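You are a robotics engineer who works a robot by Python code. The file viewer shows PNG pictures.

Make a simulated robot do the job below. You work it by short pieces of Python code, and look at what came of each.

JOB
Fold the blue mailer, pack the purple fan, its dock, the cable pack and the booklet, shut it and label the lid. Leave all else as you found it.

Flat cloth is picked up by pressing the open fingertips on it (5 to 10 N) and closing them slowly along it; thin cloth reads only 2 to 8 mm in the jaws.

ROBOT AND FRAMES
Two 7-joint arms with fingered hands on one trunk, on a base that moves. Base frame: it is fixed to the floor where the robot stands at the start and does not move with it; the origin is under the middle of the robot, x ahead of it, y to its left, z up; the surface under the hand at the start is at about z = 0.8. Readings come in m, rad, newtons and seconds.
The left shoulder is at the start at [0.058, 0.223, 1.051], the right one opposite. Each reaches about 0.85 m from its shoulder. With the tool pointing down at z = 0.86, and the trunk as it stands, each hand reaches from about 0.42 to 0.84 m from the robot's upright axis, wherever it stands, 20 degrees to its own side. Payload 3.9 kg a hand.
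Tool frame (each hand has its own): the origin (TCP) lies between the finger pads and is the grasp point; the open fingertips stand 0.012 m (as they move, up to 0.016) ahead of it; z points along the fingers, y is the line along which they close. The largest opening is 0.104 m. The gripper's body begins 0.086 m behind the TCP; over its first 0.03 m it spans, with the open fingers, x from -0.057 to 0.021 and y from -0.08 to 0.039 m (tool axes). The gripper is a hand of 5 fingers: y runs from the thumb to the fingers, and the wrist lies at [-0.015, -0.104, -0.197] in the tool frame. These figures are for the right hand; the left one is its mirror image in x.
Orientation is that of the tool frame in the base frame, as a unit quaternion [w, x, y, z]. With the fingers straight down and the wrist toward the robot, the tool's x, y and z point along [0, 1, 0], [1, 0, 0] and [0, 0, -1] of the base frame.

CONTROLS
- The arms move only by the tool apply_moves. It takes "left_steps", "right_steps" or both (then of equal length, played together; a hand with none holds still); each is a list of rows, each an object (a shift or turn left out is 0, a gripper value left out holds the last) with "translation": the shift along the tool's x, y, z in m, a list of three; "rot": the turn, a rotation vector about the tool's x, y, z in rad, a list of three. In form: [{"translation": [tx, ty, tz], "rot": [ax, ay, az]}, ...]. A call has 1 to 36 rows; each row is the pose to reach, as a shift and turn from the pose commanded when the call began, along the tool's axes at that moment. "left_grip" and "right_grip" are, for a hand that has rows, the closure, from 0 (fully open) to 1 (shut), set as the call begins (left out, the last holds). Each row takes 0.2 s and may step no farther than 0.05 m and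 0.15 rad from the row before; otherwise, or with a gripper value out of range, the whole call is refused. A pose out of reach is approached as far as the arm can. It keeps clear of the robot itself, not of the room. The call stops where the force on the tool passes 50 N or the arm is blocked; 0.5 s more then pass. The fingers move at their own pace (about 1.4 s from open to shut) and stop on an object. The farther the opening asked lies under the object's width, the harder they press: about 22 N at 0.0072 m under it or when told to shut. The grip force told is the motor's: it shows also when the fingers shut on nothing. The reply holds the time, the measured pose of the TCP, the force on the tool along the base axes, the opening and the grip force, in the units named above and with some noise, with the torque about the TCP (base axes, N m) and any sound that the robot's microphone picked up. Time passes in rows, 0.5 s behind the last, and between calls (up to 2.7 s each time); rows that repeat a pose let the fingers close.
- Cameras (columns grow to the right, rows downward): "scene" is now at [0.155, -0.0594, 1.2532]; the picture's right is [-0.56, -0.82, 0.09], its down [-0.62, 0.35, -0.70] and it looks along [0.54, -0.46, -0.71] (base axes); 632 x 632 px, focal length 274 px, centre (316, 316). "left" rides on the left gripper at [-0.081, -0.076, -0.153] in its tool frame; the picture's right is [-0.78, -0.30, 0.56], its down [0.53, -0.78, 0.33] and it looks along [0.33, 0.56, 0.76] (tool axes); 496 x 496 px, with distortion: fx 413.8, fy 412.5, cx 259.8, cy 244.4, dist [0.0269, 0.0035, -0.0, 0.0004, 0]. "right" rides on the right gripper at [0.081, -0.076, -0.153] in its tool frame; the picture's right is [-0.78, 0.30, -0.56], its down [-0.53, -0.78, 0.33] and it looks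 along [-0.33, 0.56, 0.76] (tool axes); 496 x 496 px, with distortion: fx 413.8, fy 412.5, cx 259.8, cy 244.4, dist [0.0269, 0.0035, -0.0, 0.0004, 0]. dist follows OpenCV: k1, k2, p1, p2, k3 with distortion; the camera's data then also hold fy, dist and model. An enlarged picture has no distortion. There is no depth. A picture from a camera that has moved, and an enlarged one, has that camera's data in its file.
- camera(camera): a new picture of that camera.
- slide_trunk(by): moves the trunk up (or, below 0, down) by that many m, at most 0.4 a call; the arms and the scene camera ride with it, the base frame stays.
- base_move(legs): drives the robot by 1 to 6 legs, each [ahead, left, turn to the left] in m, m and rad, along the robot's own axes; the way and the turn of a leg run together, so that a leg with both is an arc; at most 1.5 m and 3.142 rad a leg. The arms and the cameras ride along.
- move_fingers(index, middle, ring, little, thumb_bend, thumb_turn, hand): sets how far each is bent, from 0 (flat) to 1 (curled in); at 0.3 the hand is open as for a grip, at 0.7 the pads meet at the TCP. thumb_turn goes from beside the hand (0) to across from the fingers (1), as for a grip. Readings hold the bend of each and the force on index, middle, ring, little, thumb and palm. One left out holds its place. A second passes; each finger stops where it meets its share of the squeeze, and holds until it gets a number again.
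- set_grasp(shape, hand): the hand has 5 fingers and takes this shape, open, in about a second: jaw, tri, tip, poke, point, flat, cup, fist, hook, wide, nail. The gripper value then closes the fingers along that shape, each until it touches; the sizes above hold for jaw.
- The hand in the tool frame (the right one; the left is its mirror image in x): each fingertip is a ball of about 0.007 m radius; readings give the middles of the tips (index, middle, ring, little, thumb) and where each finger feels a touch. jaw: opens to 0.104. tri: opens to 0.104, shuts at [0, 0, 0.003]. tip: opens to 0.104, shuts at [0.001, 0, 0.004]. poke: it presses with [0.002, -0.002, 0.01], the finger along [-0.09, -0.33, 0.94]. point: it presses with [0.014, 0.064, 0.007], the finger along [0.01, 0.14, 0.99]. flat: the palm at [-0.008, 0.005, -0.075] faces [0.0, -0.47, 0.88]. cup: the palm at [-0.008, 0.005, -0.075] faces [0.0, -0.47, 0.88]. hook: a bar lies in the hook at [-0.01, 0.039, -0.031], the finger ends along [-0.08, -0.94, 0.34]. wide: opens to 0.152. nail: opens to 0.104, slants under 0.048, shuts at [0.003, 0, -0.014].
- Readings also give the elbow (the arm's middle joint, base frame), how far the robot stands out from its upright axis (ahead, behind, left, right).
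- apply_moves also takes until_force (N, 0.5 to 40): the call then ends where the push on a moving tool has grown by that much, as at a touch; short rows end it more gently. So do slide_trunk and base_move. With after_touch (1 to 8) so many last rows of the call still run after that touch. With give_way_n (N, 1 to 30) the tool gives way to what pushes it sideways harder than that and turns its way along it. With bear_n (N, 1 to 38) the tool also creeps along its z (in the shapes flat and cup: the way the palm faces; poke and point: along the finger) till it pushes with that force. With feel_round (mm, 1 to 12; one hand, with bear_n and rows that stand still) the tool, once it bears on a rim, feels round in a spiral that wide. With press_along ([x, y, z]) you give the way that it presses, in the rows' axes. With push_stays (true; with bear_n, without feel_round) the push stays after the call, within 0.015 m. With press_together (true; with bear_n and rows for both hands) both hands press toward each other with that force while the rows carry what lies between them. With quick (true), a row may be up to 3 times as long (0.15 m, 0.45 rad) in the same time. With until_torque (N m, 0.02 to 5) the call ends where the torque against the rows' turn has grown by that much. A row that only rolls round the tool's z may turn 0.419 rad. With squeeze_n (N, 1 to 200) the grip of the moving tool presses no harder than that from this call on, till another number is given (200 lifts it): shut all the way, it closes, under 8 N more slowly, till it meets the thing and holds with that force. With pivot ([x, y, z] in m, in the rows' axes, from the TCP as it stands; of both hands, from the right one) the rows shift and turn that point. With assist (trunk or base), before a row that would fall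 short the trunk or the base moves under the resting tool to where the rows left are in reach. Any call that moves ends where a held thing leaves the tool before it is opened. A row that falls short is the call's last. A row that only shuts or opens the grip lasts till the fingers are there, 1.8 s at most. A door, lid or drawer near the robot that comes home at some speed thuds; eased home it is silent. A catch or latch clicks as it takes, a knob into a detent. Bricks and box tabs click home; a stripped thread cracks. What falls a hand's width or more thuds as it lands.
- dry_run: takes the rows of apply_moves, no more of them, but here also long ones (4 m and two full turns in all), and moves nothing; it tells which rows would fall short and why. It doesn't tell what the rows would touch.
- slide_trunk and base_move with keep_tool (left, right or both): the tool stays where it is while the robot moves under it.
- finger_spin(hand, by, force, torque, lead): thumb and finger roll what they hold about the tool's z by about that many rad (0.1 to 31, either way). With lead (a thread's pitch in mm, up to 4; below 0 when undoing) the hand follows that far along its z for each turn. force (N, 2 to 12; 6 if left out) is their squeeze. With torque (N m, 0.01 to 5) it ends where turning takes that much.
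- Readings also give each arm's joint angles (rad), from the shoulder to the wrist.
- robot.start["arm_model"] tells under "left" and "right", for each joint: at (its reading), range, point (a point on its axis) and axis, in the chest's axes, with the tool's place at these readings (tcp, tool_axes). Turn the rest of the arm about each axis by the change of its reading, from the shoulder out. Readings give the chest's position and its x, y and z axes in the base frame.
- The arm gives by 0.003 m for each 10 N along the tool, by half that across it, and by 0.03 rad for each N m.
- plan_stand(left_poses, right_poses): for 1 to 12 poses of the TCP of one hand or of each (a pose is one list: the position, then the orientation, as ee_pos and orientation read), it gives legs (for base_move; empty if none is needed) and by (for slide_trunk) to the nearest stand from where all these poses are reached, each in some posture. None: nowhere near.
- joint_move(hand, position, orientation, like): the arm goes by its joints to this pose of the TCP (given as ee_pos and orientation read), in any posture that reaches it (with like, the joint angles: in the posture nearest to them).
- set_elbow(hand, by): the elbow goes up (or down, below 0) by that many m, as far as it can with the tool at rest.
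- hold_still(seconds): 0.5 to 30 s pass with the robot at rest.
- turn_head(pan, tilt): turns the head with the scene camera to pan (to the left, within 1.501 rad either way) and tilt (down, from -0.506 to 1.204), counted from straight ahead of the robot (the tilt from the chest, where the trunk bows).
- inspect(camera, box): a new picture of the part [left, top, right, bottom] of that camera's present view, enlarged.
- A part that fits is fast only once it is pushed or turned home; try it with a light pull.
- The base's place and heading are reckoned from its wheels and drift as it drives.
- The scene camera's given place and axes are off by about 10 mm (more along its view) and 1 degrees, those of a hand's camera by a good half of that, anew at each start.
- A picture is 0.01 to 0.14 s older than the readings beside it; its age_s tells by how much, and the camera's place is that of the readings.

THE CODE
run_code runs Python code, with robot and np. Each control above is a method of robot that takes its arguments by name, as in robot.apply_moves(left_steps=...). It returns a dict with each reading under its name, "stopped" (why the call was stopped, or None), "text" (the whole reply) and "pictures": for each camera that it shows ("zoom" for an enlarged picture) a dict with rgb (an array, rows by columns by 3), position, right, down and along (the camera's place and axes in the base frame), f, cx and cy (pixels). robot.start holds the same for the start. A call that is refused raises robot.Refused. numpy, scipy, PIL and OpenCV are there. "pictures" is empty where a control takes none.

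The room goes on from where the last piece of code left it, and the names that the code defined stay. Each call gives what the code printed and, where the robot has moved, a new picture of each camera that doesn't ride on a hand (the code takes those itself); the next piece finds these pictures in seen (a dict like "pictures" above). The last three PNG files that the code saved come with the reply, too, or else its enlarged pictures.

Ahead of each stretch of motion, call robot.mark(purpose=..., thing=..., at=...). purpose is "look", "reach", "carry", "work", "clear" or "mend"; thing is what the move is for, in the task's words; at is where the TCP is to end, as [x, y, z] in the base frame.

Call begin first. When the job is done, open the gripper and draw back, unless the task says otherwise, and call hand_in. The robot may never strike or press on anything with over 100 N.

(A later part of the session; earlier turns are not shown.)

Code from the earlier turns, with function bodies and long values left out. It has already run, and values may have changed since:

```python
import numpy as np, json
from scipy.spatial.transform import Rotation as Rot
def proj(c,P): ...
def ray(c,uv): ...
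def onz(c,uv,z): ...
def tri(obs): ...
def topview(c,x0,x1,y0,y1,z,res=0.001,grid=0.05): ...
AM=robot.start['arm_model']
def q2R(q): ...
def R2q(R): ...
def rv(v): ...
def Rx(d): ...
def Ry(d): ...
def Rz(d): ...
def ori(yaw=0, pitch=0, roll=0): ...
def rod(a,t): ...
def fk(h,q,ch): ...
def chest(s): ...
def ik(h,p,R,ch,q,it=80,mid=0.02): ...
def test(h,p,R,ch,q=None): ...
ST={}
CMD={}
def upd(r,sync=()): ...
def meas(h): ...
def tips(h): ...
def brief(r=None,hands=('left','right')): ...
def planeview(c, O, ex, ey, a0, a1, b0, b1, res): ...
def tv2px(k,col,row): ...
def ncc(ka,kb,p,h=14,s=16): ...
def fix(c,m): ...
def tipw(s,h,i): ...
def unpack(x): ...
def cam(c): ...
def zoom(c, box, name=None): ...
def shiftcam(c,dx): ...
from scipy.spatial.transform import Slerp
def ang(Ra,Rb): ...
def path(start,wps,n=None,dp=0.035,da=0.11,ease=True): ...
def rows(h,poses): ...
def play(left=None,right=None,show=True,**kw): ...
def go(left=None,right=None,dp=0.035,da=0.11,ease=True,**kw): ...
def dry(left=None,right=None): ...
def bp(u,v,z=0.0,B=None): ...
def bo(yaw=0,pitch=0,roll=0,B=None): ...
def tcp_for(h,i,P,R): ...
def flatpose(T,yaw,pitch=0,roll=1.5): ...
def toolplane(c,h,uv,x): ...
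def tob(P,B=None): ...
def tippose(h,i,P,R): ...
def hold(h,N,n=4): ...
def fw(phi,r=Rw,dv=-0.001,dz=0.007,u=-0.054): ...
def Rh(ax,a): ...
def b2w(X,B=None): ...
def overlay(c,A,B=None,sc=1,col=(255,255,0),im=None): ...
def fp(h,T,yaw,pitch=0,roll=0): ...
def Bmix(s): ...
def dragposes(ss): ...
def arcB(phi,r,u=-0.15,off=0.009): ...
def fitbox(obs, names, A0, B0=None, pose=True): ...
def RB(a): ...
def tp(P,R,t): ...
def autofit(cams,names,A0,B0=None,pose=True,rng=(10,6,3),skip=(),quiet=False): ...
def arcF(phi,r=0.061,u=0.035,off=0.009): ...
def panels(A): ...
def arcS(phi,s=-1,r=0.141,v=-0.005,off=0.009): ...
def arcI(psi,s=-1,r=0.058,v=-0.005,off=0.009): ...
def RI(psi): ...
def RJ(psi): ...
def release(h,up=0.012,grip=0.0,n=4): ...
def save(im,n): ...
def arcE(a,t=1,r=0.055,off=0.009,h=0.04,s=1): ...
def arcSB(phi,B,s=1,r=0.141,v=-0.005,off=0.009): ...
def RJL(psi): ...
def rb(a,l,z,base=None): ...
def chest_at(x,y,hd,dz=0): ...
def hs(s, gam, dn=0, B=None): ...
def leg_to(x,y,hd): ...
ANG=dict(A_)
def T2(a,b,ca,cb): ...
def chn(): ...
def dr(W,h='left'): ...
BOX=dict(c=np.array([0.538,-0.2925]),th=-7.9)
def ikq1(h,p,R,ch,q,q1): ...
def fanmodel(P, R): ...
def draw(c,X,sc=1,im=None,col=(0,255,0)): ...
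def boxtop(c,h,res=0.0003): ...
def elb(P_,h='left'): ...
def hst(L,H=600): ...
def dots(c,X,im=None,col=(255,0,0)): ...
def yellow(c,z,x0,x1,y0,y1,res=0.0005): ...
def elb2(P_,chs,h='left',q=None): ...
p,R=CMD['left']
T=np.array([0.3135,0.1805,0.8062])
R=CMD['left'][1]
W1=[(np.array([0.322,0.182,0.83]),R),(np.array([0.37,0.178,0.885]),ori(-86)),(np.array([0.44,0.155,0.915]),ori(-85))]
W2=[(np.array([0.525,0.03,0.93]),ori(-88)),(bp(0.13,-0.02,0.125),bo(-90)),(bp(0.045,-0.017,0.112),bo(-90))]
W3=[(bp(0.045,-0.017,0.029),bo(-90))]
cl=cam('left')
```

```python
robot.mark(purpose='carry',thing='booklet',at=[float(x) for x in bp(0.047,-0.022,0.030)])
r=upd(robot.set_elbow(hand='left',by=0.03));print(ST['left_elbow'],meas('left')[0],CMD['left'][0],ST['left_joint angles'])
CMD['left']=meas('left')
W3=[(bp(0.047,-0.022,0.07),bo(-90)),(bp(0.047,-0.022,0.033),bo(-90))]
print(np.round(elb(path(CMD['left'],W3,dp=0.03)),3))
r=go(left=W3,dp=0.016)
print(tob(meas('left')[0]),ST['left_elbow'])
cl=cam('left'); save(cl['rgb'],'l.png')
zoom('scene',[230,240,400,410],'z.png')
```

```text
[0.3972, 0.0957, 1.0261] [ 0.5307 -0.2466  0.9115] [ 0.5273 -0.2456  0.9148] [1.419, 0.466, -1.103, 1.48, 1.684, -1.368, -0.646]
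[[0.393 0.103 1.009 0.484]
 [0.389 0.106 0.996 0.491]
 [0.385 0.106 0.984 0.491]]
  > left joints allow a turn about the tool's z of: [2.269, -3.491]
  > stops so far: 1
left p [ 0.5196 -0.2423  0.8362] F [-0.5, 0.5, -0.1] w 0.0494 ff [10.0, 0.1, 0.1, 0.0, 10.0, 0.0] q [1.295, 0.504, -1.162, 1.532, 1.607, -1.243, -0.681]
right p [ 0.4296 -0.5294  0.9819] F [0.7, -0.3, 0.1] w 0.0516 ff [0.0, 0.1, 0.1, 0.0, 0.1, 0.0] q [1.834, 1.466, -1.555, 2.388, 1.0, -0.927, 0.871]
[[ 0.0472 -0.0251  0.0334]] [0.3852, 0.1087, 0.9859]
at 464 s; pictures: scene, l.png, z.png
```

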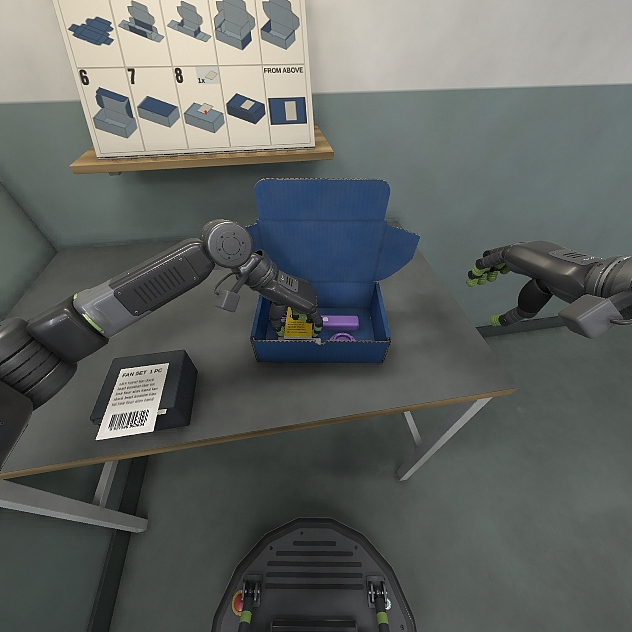

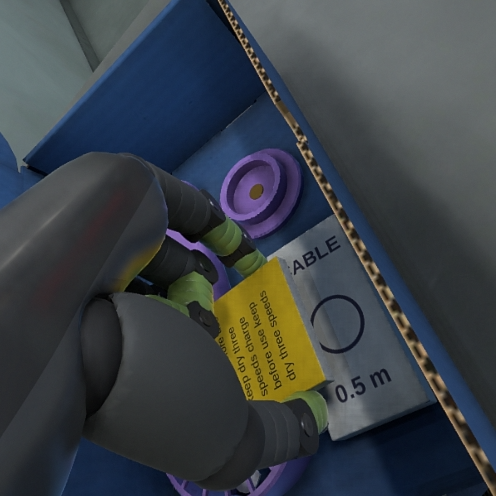

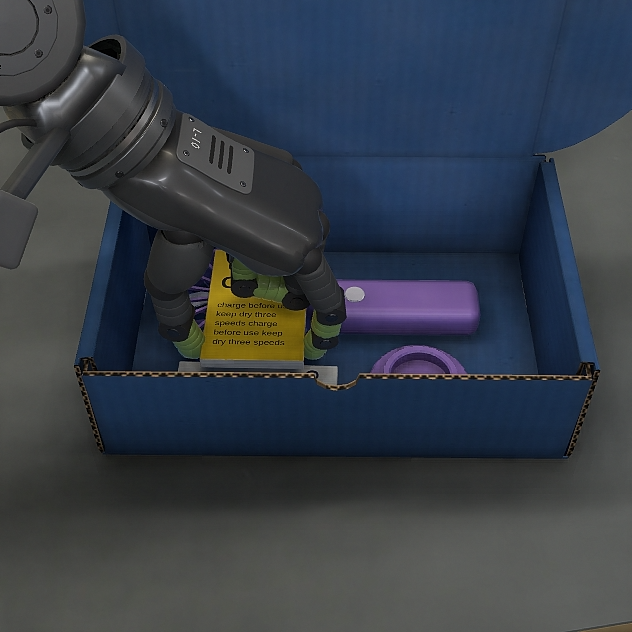

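```python
p,R=CMD['left']
T=p+ (bp(0,0.004,0)-bp(0,0,0))+[0,0,-0.004]
r=play(left=[((p+T)/2,R),(T,R)],show=False);print(tob(meas('left')[0]),ST['left_force'])
robot.mark(purpose='clear',thing='booklet',at=[float(x) for x in bp(0.055,-0.035,0.125)])
P_=[(T,R),(T+[0,0,0.002],R)]+path((T+[0,0,0.002],R),[(bp(0.047,-0.02,0.075),R),(bp(0.055,-0.035,0.125),R)],dp=0.028)
r=play(left=P_,left_grip=0.36,squeeze_n=200)
cl=cam('left'); save(cl['rgb'],'l.png')
zoom('scene',[200,170,440,410],'z.png')
```

```text
[[ 0.047  -0.0208  0.0303]] [0.1, 0.5, -0.5]
  > left joints allow a turn about the tool's z of: [2.269, -3.491]
  > stops so far: 1
left p [ 0.5062 -0.2325  0.9271] F [0.4, 0.1, 0.1] w 0.0676 ff [0.0, 0.0, 0.0, 0.0, 0.0, 0.0] q [1.421, 0.529, -1.079, 1.614, 1.686, -1.379, -0.559]
right p [ 0.4299 -0.5295  0.9818] F [-0.2, 0.6, 1.0] w 0.0516 ff [0.0, 0.0, 0.0, 0.0, 0.0, 0.0] q [1.834, 1.466, -1.555, 2.386, 1.0, -0.925, 0.869]
at 467 s; pictures: scene, l.png, z.png
```

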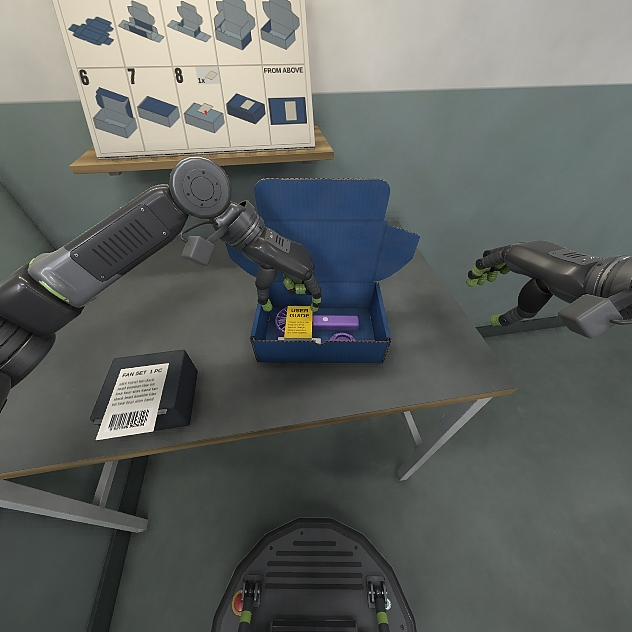

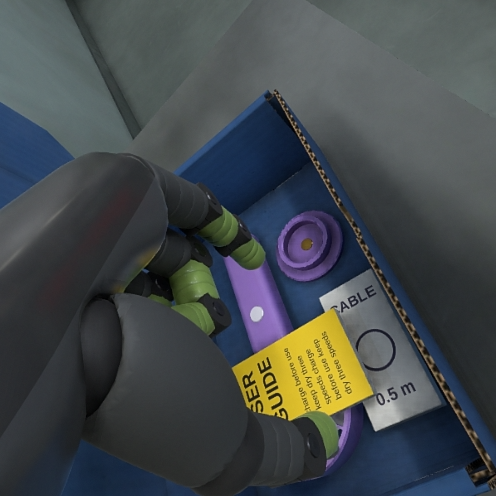

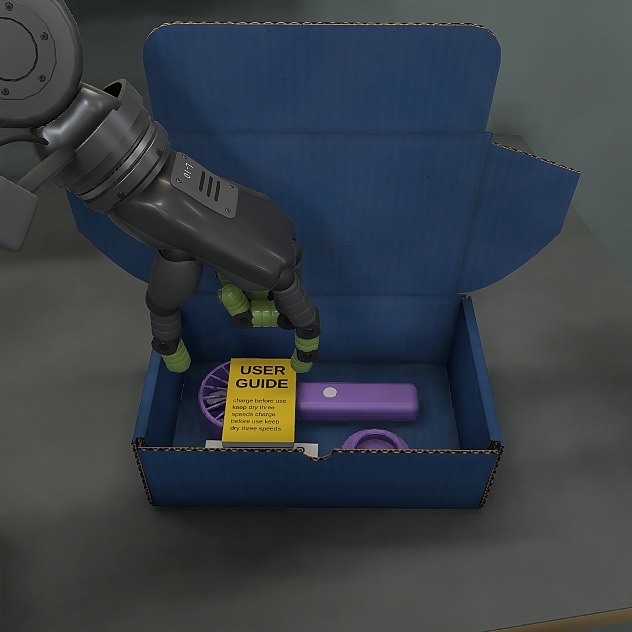

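```python
print(BOX,ANG)
c=cam('scene');cr=cam('right');save(cr['rgb'],'r.png')
print(AM['left']['rg'],AM['right']['rg'])
```

```text
{'c': array([ 0.538 , -0.2925]), 'th': -7.9} {'back': np.float64(87.21595757797408), 'lid': np.float64(7.226815826806464), 'front': np.float64(85.86649286400305), 'sideR': np.float64(92.43241418388182), 'sideL': 90, 'earBR': 90, 'earFR': 90, 'inR': 180, 'earBL': 90, 'earFL': 90, 'inL': 180}
[[-1.1519  2.9671]
 [-0.4014  2.5656]
 [-2.5656  2.5656]
 [ 0.0349  2.5133]
 [-2.8623  2.8623]
 [-2.0071  2.0071]
 [-3.002   3.002 ]] [[-1.1519  2.9671]
 [-0.4014  2.5656]
 [-2.5656  2.5656]
 [ 0.0349  2.5133]
 [-2.8623  2.8623]
 [-2.0071  2.0071]
 [-3.002   3.002 ]]
at 467 s; pictures: r.png
```

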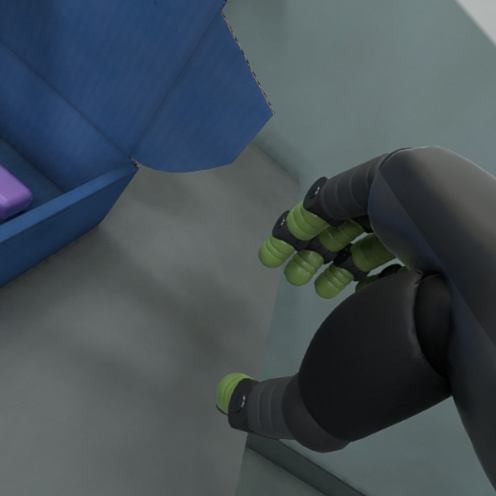

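```python
zs=zoom('scene',[210,160,430,380]);cl=cam('left')
B1,A1=autofit([zs,cr,cl],['lid','back','front','dustR','dustL','tuck'],ANG,BOX,rng=(8,5,3))
save(overlay(zs,A1,B1,1.5),'o1.png');save(overlay(cr,A1,B1,1.5),'o2.png')
P=panels(A1)
for k in('lid','tuck','dustL','dustR'):print(k,np.round(P[k],4).tolist())
```

```text
{'c': array([ 0.538 , -0.2935]), 'th': -7.73} {'back': 83.4, 'lid': 12.5, 'front': 85.2, 'sideR': 92.4, 'sideL': 90.0, 'earBR': 90.0, 'earFR': 90.0, 'inR': 180.0, 'earBL': 90.0, 'earFL': 90.0, 'inL': 180.0, 'dustR': -0.4, 'dustL': 7.7, 'tuck': -2.3} 418 med 0.43
lid [[0.114, 0.0854, 0.0775], [0.114, 0.0701, 0.2252], [-0.114, 0.0701, 0.2252], [-0.114, 0.0854, 0.0775]]
tuck [[0.107, 0.0701, 0.2252], [0.107, 0.0664, 0.2821], [0.102, 0.0657, 0.2931], [0.092, 0.0655, 0.297], [-0.092, 0.0655, 0.297], [-0.102, 0.0657, 0.2931], [-0.107, 0.0664, 0.2821], [-0.107, 0.0701, 0.2252]]
dustL [[0.114, 0.0853, 0.079], [0.1318, 0.0825, 0.0827], [0.1546, 0.0773, 0.1023], [0.1814, 0.0696, 0.1417], [0.1814, 0.0641, 0.1944], [0.114, 0.0707, 0.2192]]
dustR [[-0.114, 0.0853, 0.079], [-0.132, 0.085, 0.083], [-0.155, 0.0831, 0.1029], [-0.182, 0.0792, 0.1427], [-0.182, 0.0737, 0.1954], [-0.114, 0.0707, 0.2192]]
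at 467 s; pictures: o1.png, o2.png
```

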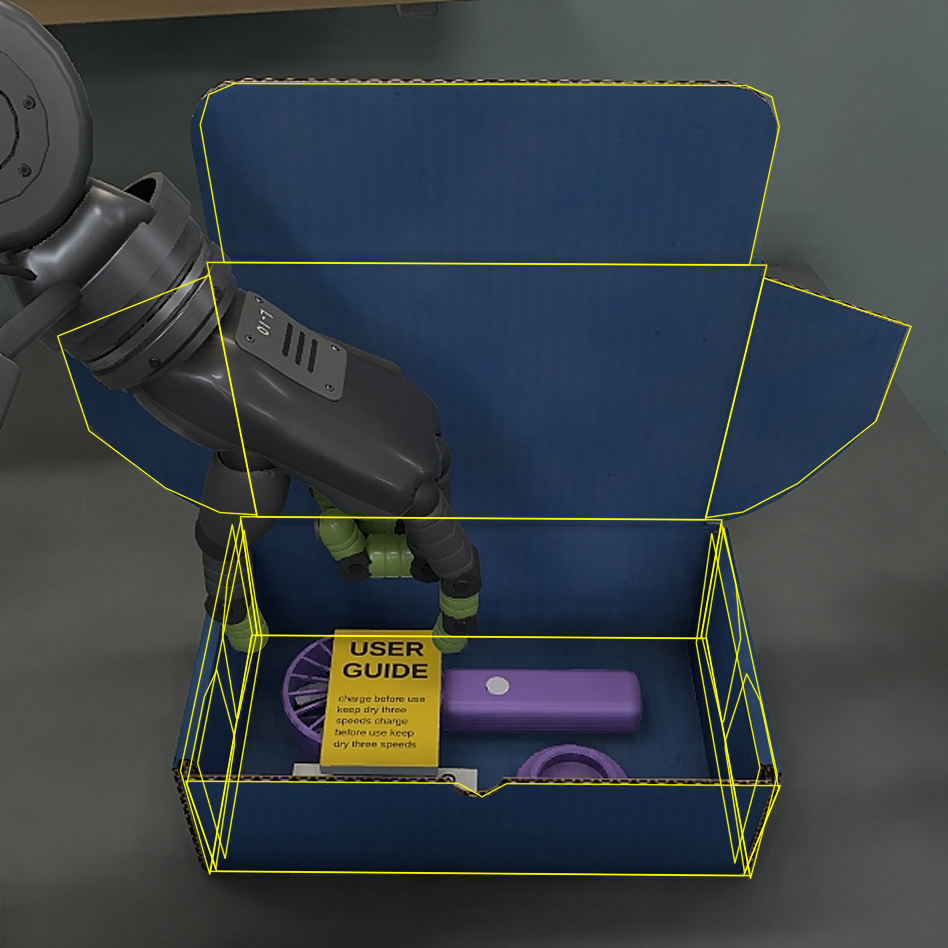

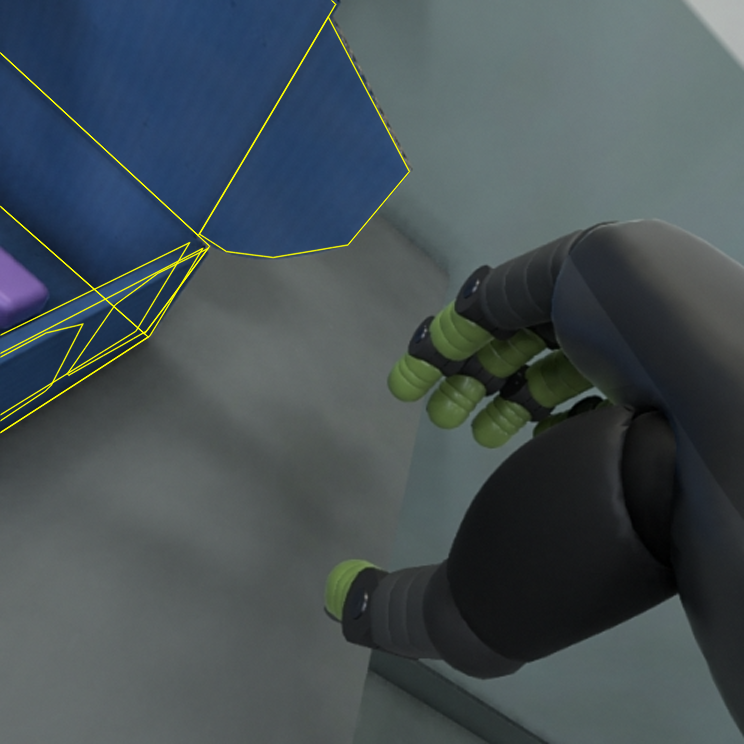

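```python
BOX=dict(B1);ANG=dict(A1)
HV,HH,LL=0.082,0.078,0.1485
def lidf(th):
    t=np.radians(th);return np.array([0,-np.cos(t),np.sin(t)]),np.array([0,-np.sin(t),-np.cos(t)])
def flp(s_,th,ph,w=0.051,s=0.098):
    es,n=lidf(th);f=np.radians(ph)
    return np.array([s_*(0.114+w*np.cos(f)),HV,HH])+s*es+w*np.sin(f)*n
def fpose(s_,th,ph,gam,dn,back=0,w=0.051,s=0.098):
    R=hs(s_,gam,dn);return tp(bp(*flp(s_,th,ph,w,s)),R,np.array([0,0,0.003+back]))
KEY=[(85,0,20,8),(80,20,29,8),(80,55,46,10),(79,85,61,12),(76,97,68,14),(64,97,68,19),(49,95,68,24)]
def simq(h,poses,ch,q,mid=0.0):
    out=[]
    for p_,R_ in poses:
        q,e1,e2,ps=ik(h,p_,R_,ch,q,it=20,mid=mid);out.append(np.r_[q,ps[3],ps[5],e1,e2])
    return np.array(out),q
x0,y0,h0=ST['robot x, y, heading'];hd=np.degrees(h0)
for back in(0.12,0.17):
  bx,by=x0-back*np.cos(h0),y0-back*np.sin(h0);ch=chest_at(bx,by,hd);print('back',back,np.round([bx,by],3))
  for h,s_ in(('left',1),('right',-1)):
    st=(CMD[h][0]+[bx-x0,by-y0,0],CMD[h][1]);q=np.array(ST[h+'_joint angles'])
    Ws=[fpose(s_,*KEY[0],back=0.05)]+[fpose(s_,*k) for k in KEY]
    for w_ in Ws:
        o,q=simq(h,path(st,[w_],dp=0.03,da=0.1),ch,q,mid=0.003);st=w_;print(h[0],np.round(o[-1],2))
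```

```text
back 0.12 [-0.102 -0.197]
l [ 0.96  0.68 -0.59  1.35  1.56 -0.47  0.86  0.2   0.19  0.93  0.48  0.08  1.    0.    0.  ]
l [ 1.01  0.59 -0.66  1.3   1.42 -0.42  0.97  0.22  0.16  0.93  0.49  0.03  0.99  0.    0.  ]
l [ 0.83  0.56 -0.52  1.56  0.7  -0.49  1.58  0.19  0.16  0.89  0.44  0.01  0.99  0.    0.  ]
l [ 0.64  0.23 -0.31  1.8   0.   -0.83  1.81  0.16  0.07  0.82  0.38 -0.06  0.99  0.    0.  ]
l [ 0.6  -0.03 -0.34  1.82 -0.51 -1.03  1.95  0.14 -0.02  0.81  0.35 -0.14  0.99  0.    0.  ]
l [ 0.62 -0.1  -0.4   1.78 -0.7  -1.14  2.04  0.14 -0.04  0.82  0.34 -0.18  1.    0.    0.  ]
l [ 0.6  -0.09 -0.42  1.83 -0.67 -1.24  1.98  0.13 -0.04  0.81  0.33 -0.18  1.    0.    0.  ]
l [ 0.57 -0.06 -0.45  1.85 -0.65 -1.31  1.94  0.13 -0.03  0.81  0.32 -0.18  0.99  0.    0.  ]
r [ 1.12  0.85 -0.93  1.32  2.06 -0.31  0.6   0.08 -0.68  0.98  0.38 -0.64  1.    0.    0.  ]
r [ 1.18  0.76 -1.03  1.28  1.92 -0.23  0.74  0.11 -0.66  0.98  0.4  -0.6   0.99  0.    0.  ]
r [ 1.76  0.86 -2.02  1.55  2.4   0.37  0.79  0.11 -0.68  1.1   0.36 -0.56  0.99  0.    0.  ]
r [ 1.85  0.77 -2.13  1.81  2.86  0.9   0.37  0.13 -0.67  1.12  0.32 -0.47  0.99  0.02  0.1 ]
r [ 1.1   0.61 -1.13  1.85  2.86  1.29 -0.38  0.13 -0.62  0.95  0.31 -0.39  0.99  0.01  0.07]
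r [ 0.97  0.43 -0.95  1.82  2.8   1.44 -0.55  0.13 -0.57  0.9   0.31 -0.35  1.    0.    0.  ]
r [ 0.9   0.4  -0.89  1.87  2.81  1.49 -0.67  0.12 -0.56  0.88  0.3  -0.35  1.    0.    0.  ]
r [ 0.78  0.33 -0.77  1.9   2.77  1.5  -0.83  0.11 -0.54  0.85  0.29 -0.34  0.99  0.    0.  ]
back 0.17 [-0.152 -0.19 ]
l [ 1.07  0.52 -0.52  1.05  1.65 -0.56  0.6   0.19  0.15  0.94  0.48  0.08  1.    0.    0.  ]
l [ 1.11  0.41 -0.55  0.99  1.58 -0.51  0.63  0.2   0.11  0.94  0.49  0.03  0.99  0.    0.  ]
l [ 0.98  0.5  -0.61  1.31  0.88 -0.4   1.41  0.17  0.14  0.91  0.44  0.01  0.99  0.    0.  ]
l [ 0.76  0.19 -0.31  1.58  0.03 -0.74  1.77  0.14  0.06  0.84  0.38 -0.06  0.99  0.    0.  ]
l [ 0.71 -0.06 -0.29  1.61 -0.5  -0.93  1.96  0.12 -0.02  0.83  0.35 -0.14  0.99  0.    0.  ]
l [ 0.73 -0.13 -0.34  1.57 -0.7  -1.04  2.07  0.12 -0.05  0.84  0.34 -0.18  1.    0.    0.  ]
l [ 0.71 -0.11 -0.37  1.62 -0.66 -1.14  2.    0.11 -0.04  0.83  0.33 -0.18  1.    0.    0.  ]
l [ 0.68 -0.08 -0.4   1.66 -0.62 -1.22  1.97  0.11 -0.03  0.83  0.32 -0.18  0.99  0.    0.  ]
r [ 1.18  0.66 -0.83  1.02  2.09 -0.45  0.42  0.08 -0.63  0.98  0.38 -0.64  1.    0.    0.  ]
r [ 1.2   0.55 -0.83  0.96  1.98 -0.41  0.47  0.1  -0.61  0.97  0.4  -0.6   0.99  0.    0.  ]
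r [ 1.67  0.75 -1.89  1.3   2.2   0.25  0.97  0.09 -0.65  1.08  0.36 -0.56  0.99  0.    0.  ]
r [ 1.86  0.66 -2.17  1.59  2.86  0.78  0.46  0.1  -0.63  1.13  0.32 -0.47  0.99  0.02  0.11]
r [ 1.1   0.51 -1.05  1.64  2.86  1.16 -0.44  0.09 -0.59  0.94  0.31 -0.39  0.99  0.01  0.07]
r [ 1.    0.34 -0.89  1.62  2.8   1.3  -0.58  0.1  -0.54  0.9   0.31 -0.35  1.    0.    0.  ]
r [ 0.94  0.32 -0.82  1.67  2.81  1.36 -0.71  0.09 -0.53  0.89  0.3  -0.35  1.    0.    0.  ]
r [ 0.83  0.25 -0.7   1.7   2.77  1.37 -0.87  0.08 -0.51  0.86  0.29 -0.34  0.99  0.    0.  ]
at 467 s; pictures: none, as the robot has not moved
```

```python
KEY=[(85,0,20,26),(80,20,29,26),(80,55,46,26),(79,85,61,26),(76,97,68,26),(64,97,68,27),(49,95,68,28)]
back=0.17
bx,by=x0-back*np.cos(h0),y0-back*np.sin(h0);ch=chest_at(bx,by,hd)
for mid in(0.0,0.003):
  print('mid',mid)
  for h,s_ in(('left',1),('right',-1)):
    st=(CMD[h][0]+[bx-x0,by-y0,0],CMD[h][1]);q=np.array(ST[h+'_joint angles'])
    Ws=[fpose(s_,*KEY[0],back=0.05)]+[fpose(s_,*k) for k in KEY]
    for w_ in Ws:
        o,q=simq(h,path(st,[w_],dp=0.03,da=0.1),ch,q,mid=mid);st=w_;print(h[0],np.round(o[-1],2))
```

```text
mid 0.0
l [ 1.36  0.65 -0.97  1.09  1.5  -0.61  0.92  0.21  0.18  1.02  0.48  0.06  1.07  0.    0.  ]
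l [ 1.36  0.54 -1.01  1.02  1.43 -0.55  0.97  0.22  0.15  1.01  0.49  0.02  1.05  0.    0.  ]
l [ 1.32  0.65 -1.08  1.32  0.86 -0.57  1.66  0.2   0.18  1.    0.44 -0.    1.05  0.    0.  ]
l [ 1.19  0.56 -0.97  1.57  0.26 -0.98  2.19  0.2   0.15  0.97  0.38 -0.07  1.04  0.    0.  ]
l [ 1.18  0.39 -1.    1.59 -0.   -1.33  2.39  0.21  0.1   0.95  0.36 -0.15  1.04  0.    0.  ]
l [ 1.19  0.3  -1.02  1.55 -0.1  -1.48  2.46  0.22  0.07  0.95  0.35 -0.19  1.04  0.    0.  ]
l [ 1.15  0.32 -1.04  1.6  -0.11 -1.51  2.47  0.21  0.08  0.94  0.33 -0.18  1.02  0.    0.  ]
l [ 1.1   0.34 -1.06  1.64 -0.13 -1.52  2.5   0.2   0.09  0.93  0.32 -0.18  1.    0.    0.  ]
r [ 1.55  0.75 -1.36  1.06  1.91 -0.46  0.77  0.09 -0.65  1.06  0.39 -0.62  1.07  0.    0.  ]
r [ 1.54  0.64 -1.41  1.    1.86 -0.39  0.82  0.11 -0.63  1.06  0.41 -0.58  1.05  0.    0.  ]
r [ 1.64  0.75 -1.64  1.32  0.93 -0.32  1.97  0.09 -0.66  1.08  0.37 -0.55  1.05  0.    0.  ]
r [ 1.45  0.72 -1.38  1.59  0.34 -0.86  2.47  0.09 -0.65  1.04  0.33 -0.46  1.04  0.    0.  ]
r [ 1.43  0.56 -1.37  1.62  0.19 -1.28  2.66  0.12 -0.61  1.02  0.32 -0.38  1.04  0.    0.  ]
r [ 1.43  0.47 -1.38  1.59  0.14 -1.45  2.73  0.14 -0.58  1.02  0.33 -0.35  1.04  0.    0.  ]
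r [ 1.4   0.49 -1.39  1.65  0.13 -1.48  2.75  0.13 -0.59  1.01  0.31 -0.34  1.02  0.    0.  ]
r [ 1.36  0.51 -1.42  1.69  0.1  -1.5   2.78  0.12 -0.59  1.    0.3  -0.34  1.    0.    0.  ]
mid 0.003
l [ 1.3   0.6  -0.81  1.09  1.39 -0.69  0.91  0.21  0.17  1.    0.48  0.06  1.07  0.    0.  ]
l [ 1.3   0.5  -0.85  1.02  1.32 -0.63  0.94  0.22  0.14  0.99  0.49  0.02  1.05  0.    0.  ]
l [ 1.22  0.6  -0.9   1.32  0.83 -0.64  1.55  0.2   0.16  0.98  0.44 -0.    1.05  0.    0.  ]
l [ 1.07  0.48 -0.77  1.57  0.22 -1.01  2.02  0.19  0.13  0.93  0.38 -0.07  1.04  0.    0.  ]
l [ 1.03  0.27 -0.75  1.59 -0.14 -1.32  2.18  0.19  0.07  0.91  0.36 -0.15  1.04  0.    0.  ]
l [ 1.01  0.16 -0.74  1.55 -0.3  -1.43  2.23  0.19  0.03  0.9   0.35 -0.19  1.04  0.    0.  ]
l [ 0.95  0.16 -0.73  1.6  -0.33 -1.45  2.21  0.18  0.03  0.89  0.33 -0.18  1.02  0.    0.  ]
l [ 0.87  0.15 -0.7   1.64 -0.38 -1.44  2.19  0.16  0.03  0.86  0.32 -0.18  1.    0.    0.  ]
r [ 1.47  0.73 -1.2   1.06  1.77 -0.53  0.8   0.09 -0.65  1.04  0.39 -0.62  1.07  0.    0.  ]
r [ 1.45  0.63 -1.21  1.    1.69 -0.47  0.86  0.11 -0.62  1.04  0.41 -0.58  1.05  0.    0.  ]
r [ 1.47  0.74 -1.34  1.32  0.96 -0.43  1.75  0.08 -0.65  1.04  0.37 -0.55  1.05  0.    0.  ]
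r [ 1.25  0.66 -1.07  1.59  0.32 -0.92  2.25  0.08 -0.63  0.99  0.33 -0.46  1.04  0.    0.  ]
r [ 1.16  0.46 -0.97  1.62  0.02 -1.31  2.38  0.11 -0.58  0.95  0.32 -0.38  1.04  0.    0.  ]
r [ 1.12  0.34 -0.92  1.59 -0.12 -1.45  2.39  0.12 -0.54  0.93  0.33 -0.35  1.04  0.    0.  ]
r [ 1.05  0.34 -0.9   1.65 -0.16 -1.47  2.37  0.11 -0.54  0.92  0.31 -0.34  1.02  0.    0.  ]
r [ 0.95  0.33 -0.84  1.69 -0.23 -1.47  2.33  0.09 -0.54  0.89  0.3  -0.34  1.    0.    0.  ]
at 467 s; pictures: none, as the robot has not moved
```

```python
robot.mark(purpose='reach',thing='lid dust flaps of the mailer',at=[float(x) for x in fpose(1,*KEY[0])[0]])
r=upd(robot.base_move(legs=[[-0.17,0,0]]),('left','right'));brief(r);print(ST['robot x, y, heading'])
r=upd(robot.set_grasp(shape='tip',hand='right'));
zs=zoom('scene',[220,140,410,330],'z.png');cr=cam('right');cl=cam('left')
B1,A1=autofit([zs,cr,cl],['lid','back','dustR','dustL','tuck'],ANG,BOX,rng=(14,8,4))
save(overlay(zs,A1,B1,1.3),'o1.png');save(hst([overlay(cl,A1,B1),overlay(cr,A1,B1)]),'o2.png')
```

```text
> stops so far: 1
left p [ 0.3357 -0.2102  0.9259] F [-0.2, 0.2, 0.6] w 0.0676 ff [0.0, 0.1, 0.0, 0.0, 0.0, 0.1] q [1.419, 0.529, -1.079, 1.613, 1.686, -1.379, -0.559]
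right p [ 0.2589 -0.5069  0.9811] F [-0.1, -0.6, 0.2] w 0.0516 ff [0.1, 0.1, 0.0, 0.0, 0.1, 0.0] q [1.834, 1.466, -1.555, 2.386, 1.0, -0.925, 0.871]
[-0.1496, -0.1901, -0.129]
{'c': array([ 0.5353, -0.2935]), 'th': -7.41} {'back': 79.8, 'lid': 15.8, 'front': 85.2, 'sideR': 92.4, 'sideL': 90.0, 'earBR': 90.0, 'earFR': 90.0, 'inR': 180.0, 'earBL': 90.0, 'earFL': 90.0, 'inL': 180.0, 'dustR': 6.4, 'dustL': 1.0, 'tuck': 1.4} 346 med 1.11
at 471 s; pictures: scene, z.png, o1.png, o2.png
```

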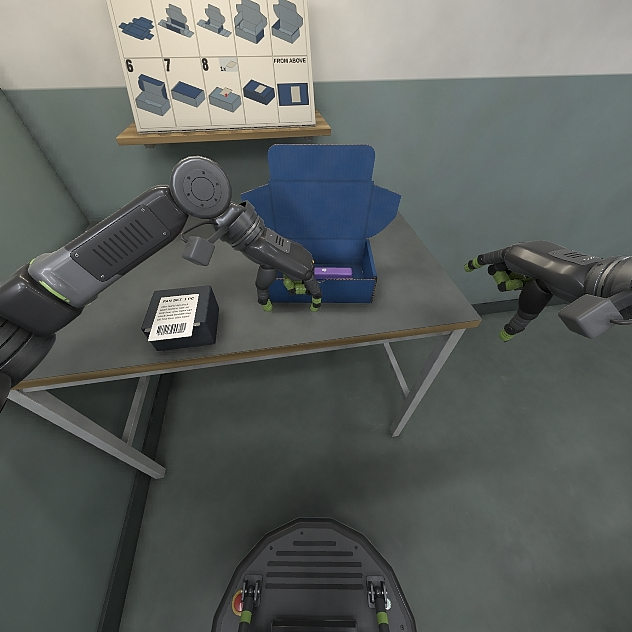

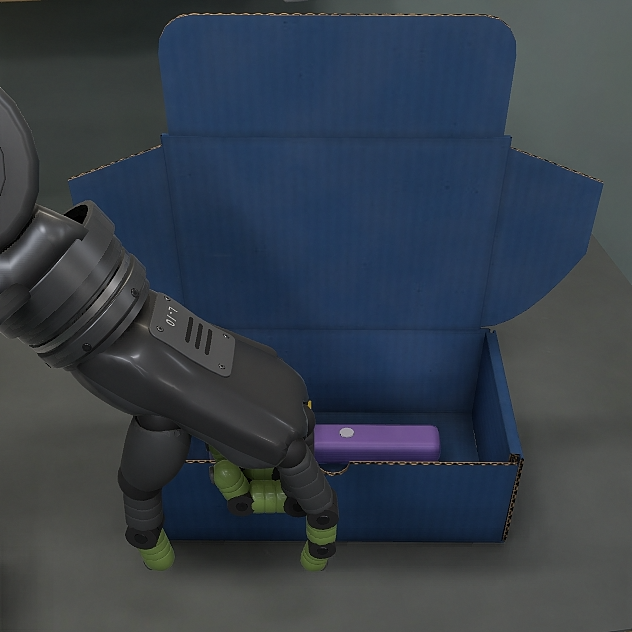

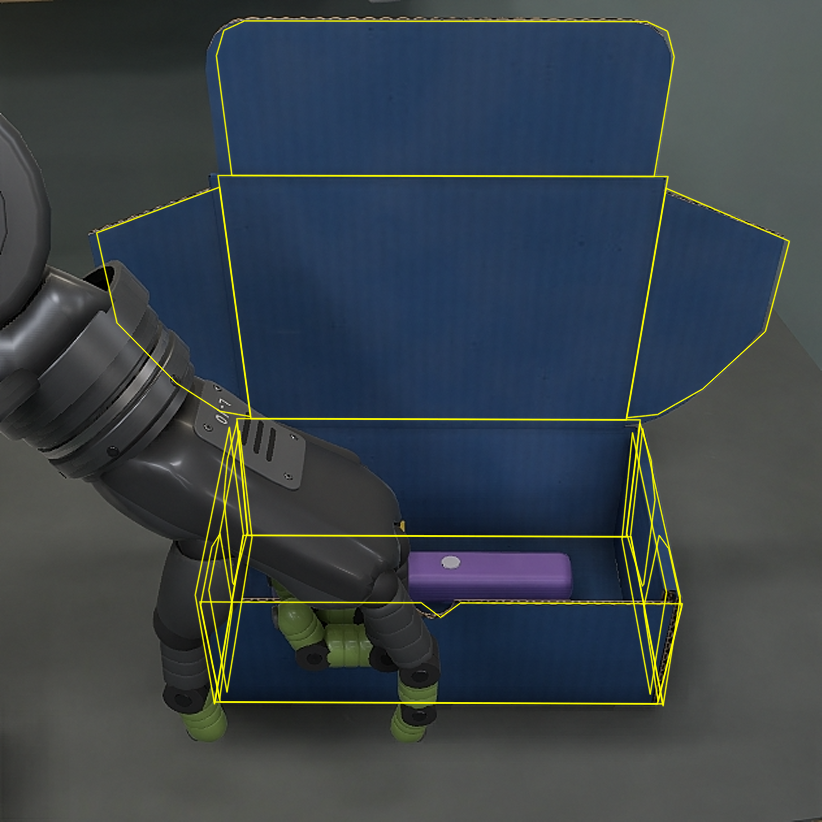

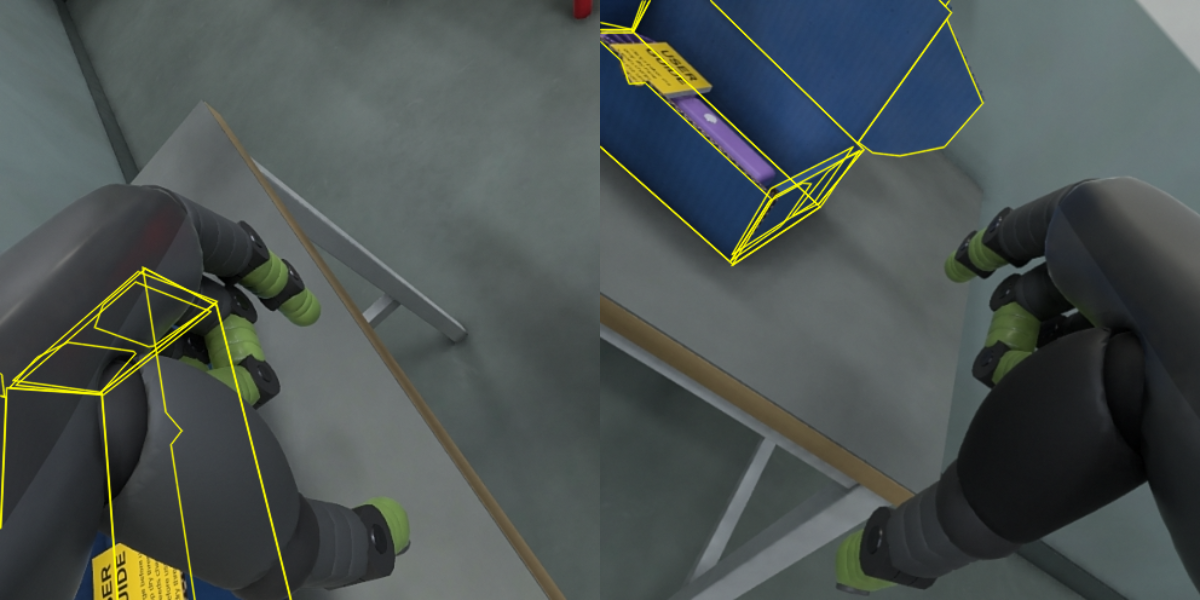

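```python
BOX={'c':np.array([0.5365,-0.2925]),'th':-7.5}
def pre(s_):
    p,R=fpose(s_,*KEY[0],back=0.05);return p,R
def midR(Ra,Rb,t): return Slerp([0,1],Rot.from_matrix([Ra,Rb]))(t).as_matrix()
WL=[(bp(0.19,-0.075,0.18),midR(CMD['left'][1],pre(1)[1],0.6)),(bp(0.222,0.005,0.2),midR(CMD['left'][1],pre(1)[1],0.9)),pre(1)]
WR=[(bp(-0.25,-0.075,0.19),midR(CMD['right'][1],pre(-1)[1],0.6)),(bp(-0.232,0.005,0.2),midR(CMD['right'][1],pre(-1)[1],0.9)),pre(-1)]
print(tob(CMD['left'][0]),tob(CMD['right'][0]),tob(pre(1)[0]))
dry(left=WL+[fpose(1,*k) for k in KEY],right=WR+[fpose(-1,*k) for k in KEY])
print(np.round(elb(path(CMD['left'],WL)),3)[::3])
```

```text
[[ 0.0554 -0.2098  0.1231]] [[-0.2488 -0.2472  0.1783]] [[0.2098 0.0572 0.1989]]
every row is in reach
left fingertips at the last pose, as now bent (base frame): [[0.55, -0.148, 0.922], [0.486, -0.161, 0.938], [0.471, -0.157, 0.927], [0.461, -0.152, 0.921], [0.509, -0.218, 0.922]]
right fingertips at the last pose, as now bent (base frame): [[0.514, -0.454, 0.924], [0.453, -0.407, 0.939], [0.438, -0.407, 0.928], [0.427, -0.408, 0.92], [0.484, -0.341, 0.924]]
[[0.217 0.147 1.022 0.552]
 [0.203 0.174 1.016 0.639]
 [0.189 0.196 1.011 0.71 ]
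 [0.178 0.21  1.006 0.757]
 [0.173 0.217 1.004 0.781]
 [0.17  0.221 1.006 0.797]
 [0.177 0.214 1.011 0.777]
 [0.203 0.176 1.019 0.646]]
at 473 s; pictures: scene
```

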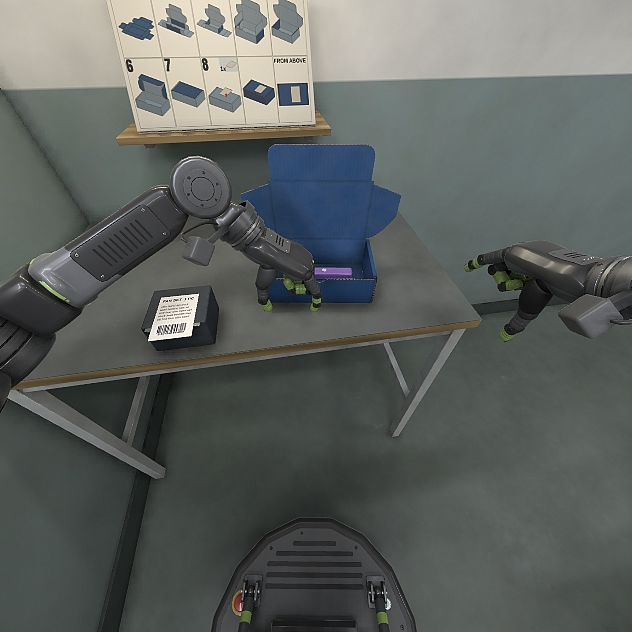

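```python
robot.mark(purpose='reach',thing='lid dust flaps of the mailer',at=[float(x) for x in fpose(1,*KEY[0])[0]])
r=go(left=WL,right=WR,left_grip=0.48,right_grip=0.48,squeeze_n=200,dp=0.035,da=0.12)
print(ST['left_elbow'],ST['right_elbow'])
zs=zoom('scene',[200,120,440,340],'z.png');cr=cam('right');cl=cam('left')
A0=dict(ANG,back=85,lid=10,dustL=0,dustR=0,tuck=0)
B1,A1=autofit([zs,cr,cl],['lid','back','dustR','dustL','tuck'],A0,BOX,rng=(14,8,4))
save(overlay(zs,A1,B1,1.3),'o1.png');save(hst([overlay(cl,A1,B1),overlay(cr,A1,B1)]),'o2.png')
```

```text
> left joints allow a turn about the tool's z of: [1.047, -1.222]
  > right joints allow a turn about the tool's z of: [1.222, -0.873]
  > stops so far: 1
left p [ 0.6197 -0.0925  1.0008] F [0.0, 0.6, 0.7] w 0.0534 ff [0.0, 0.0, 0.0, 0.0, 0.0, 0.0] q [1.365, 0.658, -0.974, 1.105, 1.489, -0.609, 0.939]
right p [ 0.5669 -0.5083  1.0012] F [1.1, 0.1, 1.4] w 0.0527 ff [0.0, 0.0, 0.1, 0.0, 0.1, 0.0] q [1.557, 0.744, -1.365, 1.059, 1.908, -0.463, 0.77]
[0.1963, 0.1778, 1.0186] [0.0862, -0.6526, 1.0624]
{'c': array([ 0.536 , -0.2894]), 'th': -7.45} {'back': 86.8, 'lid': 5.4, 'front': 85.2, 'sideR': 92.4, 'sideL': 90.0, 'earBR': 90.0, 'earFR': 90.0, 'inR': 180.0, 'earBL': 90.0, 'earFL': 90.0, 'inL': 180.0, 'dustR': 5.7, 'dustL': -0.9, 'tuck': 7.4} 341 med 0.62
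at 479 s; pictures: scene, z.png, o1.png, o2.png
```

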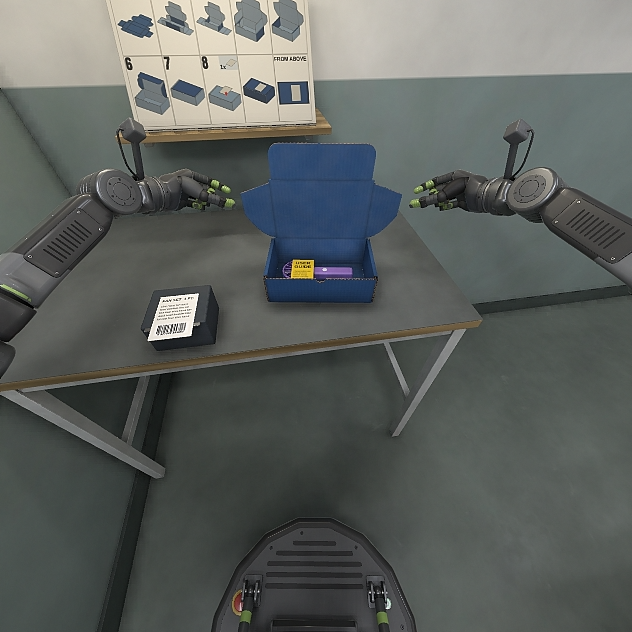

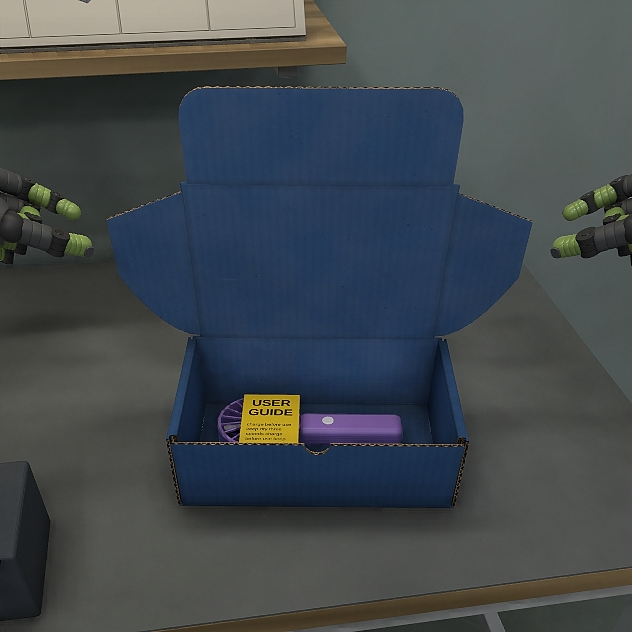

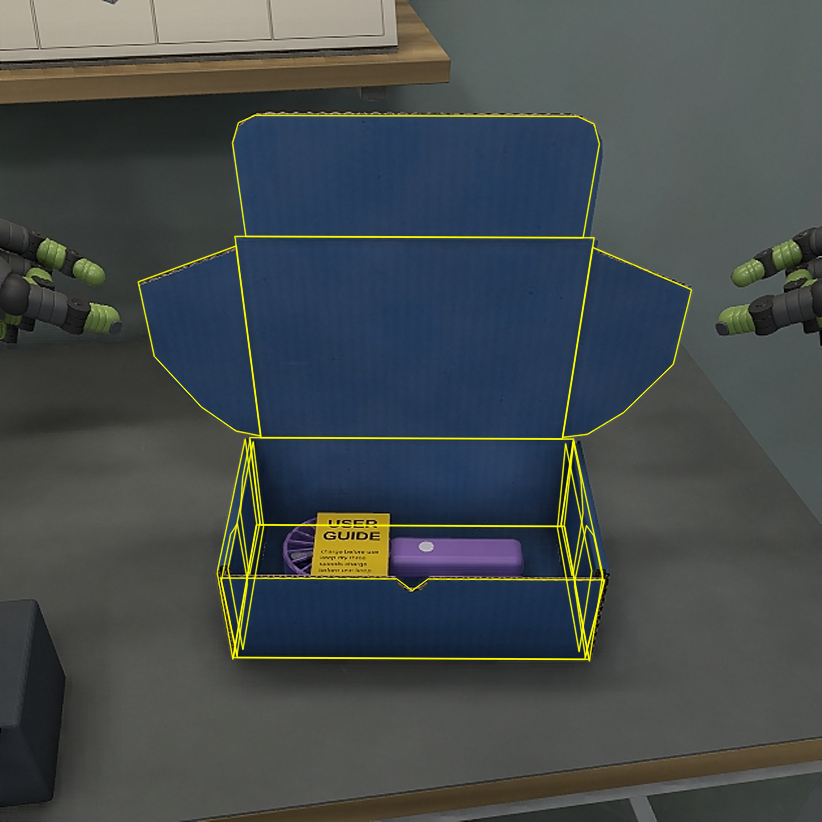

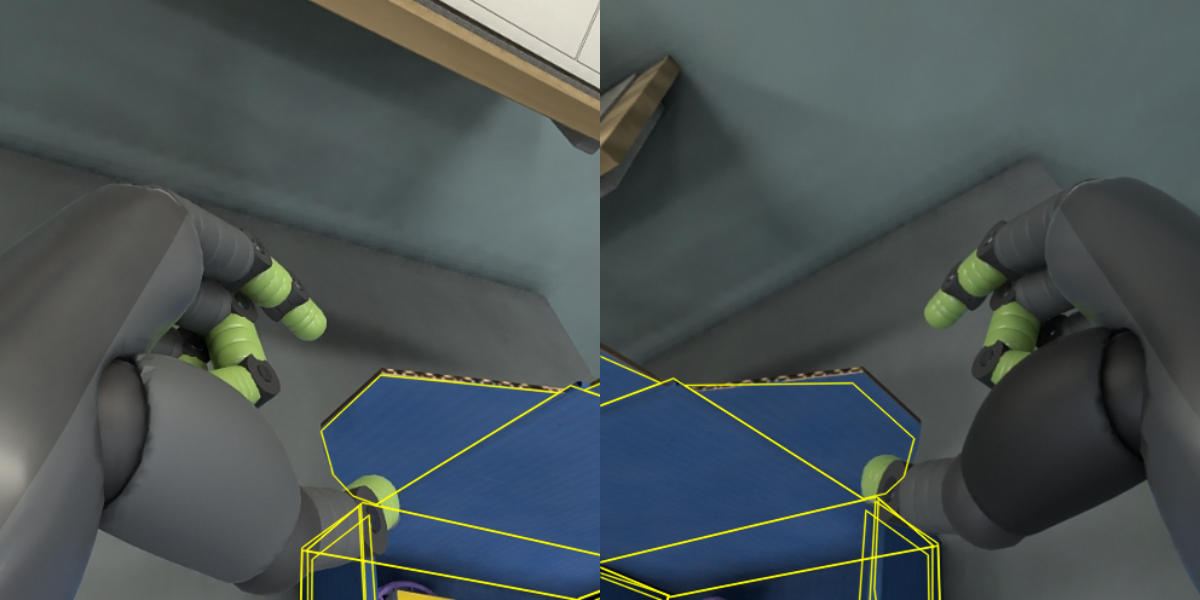

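```python
a=tri([(cl,(315.8,307.5)),(zs,(107,219))]);b=tri([(cr,(217.4,306.5)),(zs,(531,221))])
print(a,b)
for x in(a,b): print(np.round(tob(x[0] if isinstance(x,tuple) else x),4))
print(np.round(flp(1,85,0,0.068,0.1185),4))
B2,A2=autofit([zs,cr,cl],['lid','back','dustR','dustL','tuck'],dict(A1,dustR=-2,tuck=2),B1,rng=(16,8,4))
P=panels(A2)
for k in('lid','dustL','dustR'):print(k,np.round(tob(b2w(P[k],B2)),4).tolist())
save(hst([overlay(cl,A2,B2),overlay(cr,A2,B2)]),'o2.png')
```

```text
(array([ 0.6376, -0.12  ,  0.9974]), [0.0013234429379623985, 0.0013234429379625123]) (array([ 0.5884, -0.4815,  0.996 ]), [0.0007496147855507889, 0.0007496147855507448])
[[0.1842 0.0777 0.1946]]
[[-0.1807  0.0761  0.1932]]
[0.182  0.0717 0.196 ]
{'c': array([ 0.536 , -0.2894]), 'th': -7.47} {'back': 87.8, 'lid': 4.1, 'front': 85.2, 'sideR': 92.4, 'sideL': 90.0, 'earBR': 90.0, 'earFR': 90.0, 'inR': 180.0, 'earBL': 90.0, 'earFL': 90.0, 'inL': 180.0, 'dustR': 4.6, 'dustL': -1.3, 'tuck': 7.9} 342 med 0.66
lid [[0.117, 0.0785, 0.0779], [0.117, 0.0737, 0.2264], [-0.111, 0.0738, 0.2264], [-0.111, 0.0787, 0.0779]]
dustL [[0.117, 0.0785, 0.0794], [0.135, 0.0788, 0.0835], [0.158, 0.0786, 0.1035], [0.185, 0.0779, 0.1435], [0.185, 0.0762, 0.1964], [0.117, 0.0739, 0.2204]]
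dustR [[-0.111, 0.0786, 0.0794], [-0.1289, 0.0771, 0.0834], [-0.1518, 0.0746, 0.1033], [-0.1787, 0.0712, 0.1432], [-0.1787, 0.0694, 0.1962], [-0.111, 0.074, 0.2204]]
at 479 s; pictures: o2.png
```

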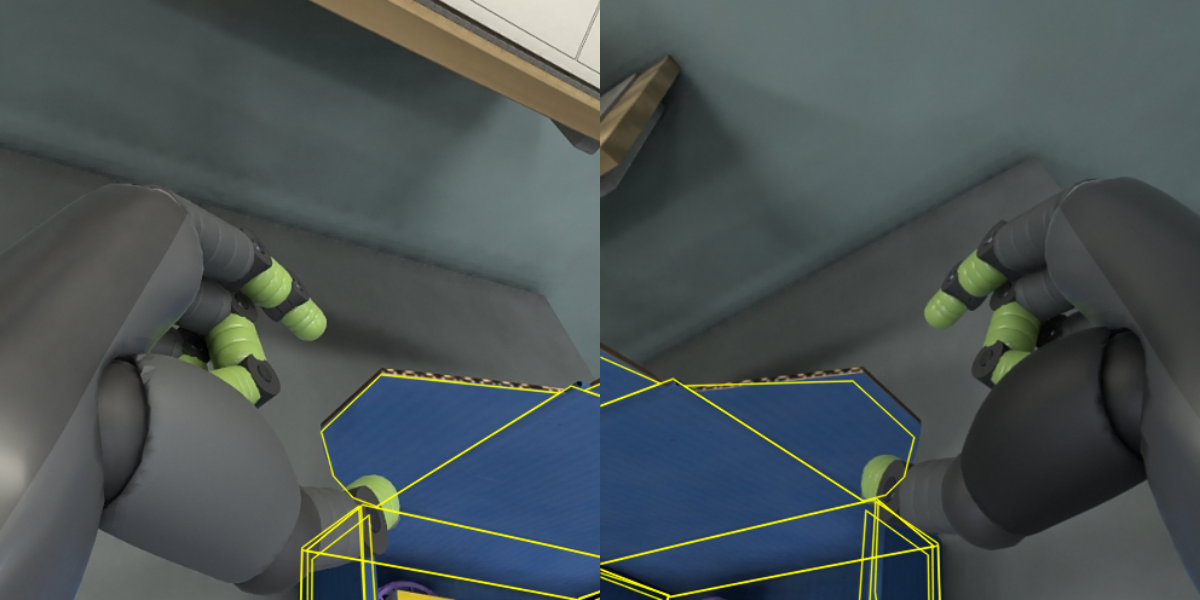

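```python
BOX={'c':np.array([0.5367,-0.2907]),'th':-7.7};HV=0.080
KEY=[(88,0,20,26),(83,22,31,26),(82,55,46,26),(81,85,61,26),(78,97,68,26),(64,97,68,27),(49,95,68,28)]
fp=lambda s_,k:fpose(s_,*k,w=0.050)
r=go(left=[fp(1,KEY[0])],right=[fp(-1,KEY[0])],dp=0.02,show=False)
r=play(left=[CMD['left']]*3,right=[CMD['right']]*3,left_grip=1,right_grip=1,squeeze_n=10)
for h in('left','right'):print(np.round(tob(tips(h)[[0,4]]),4),ST[h+'_touch'])
zs=zoom('scene',[200,120,440,340],'z.png');cr=cam('right');cl=cam('left');save(hst([cl['rgb'],cr['rgb']]),'o2.png')
```

```text
> left joints allow a turn about the tool's z of: [0.175, -1.047]
  > right joints allow a turn about the tool's z of: [1.047, -0.175]
  > stops so far: 1
left p [ 0.6335 -0.1353  0.981 ] F [-0.4, -1.3, 0.8] w 0.0001 ff [11.3, 0.0, 0.1, 0.1, 11.8, 0.0] q [1.379, 0.546, -1.023, 1.009, 1.454, -0.553, 0.953]
right p [ 0.5874 -0.4658  0.9797] F [0.0, 1.8, -0.3] w 0.0002 ff [9.8, 0.0, 0.0, 0.0, 9.9, 0.1] q [1.55, 0.646, -1.415, 1.018, 1.827, -0.387, 0.867]
[[0.1631 0.0788 0.18  ]
 [0.1604 0.0662 0.178 ]] [[-0.0022, -0.0022, 0.0028], None, None, None, [-0.0006, -0.0061, 0.0038]]
[[-0.165   0.0818  0.1757]
 [-0.1618  0.0683  0.1753]] [[0.0, 0.0028, 0.0032], None, None, None, [0.0012, -0.0011, 0.0046]]
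at 484 s; pictures: scene, z.png, o2.png
```

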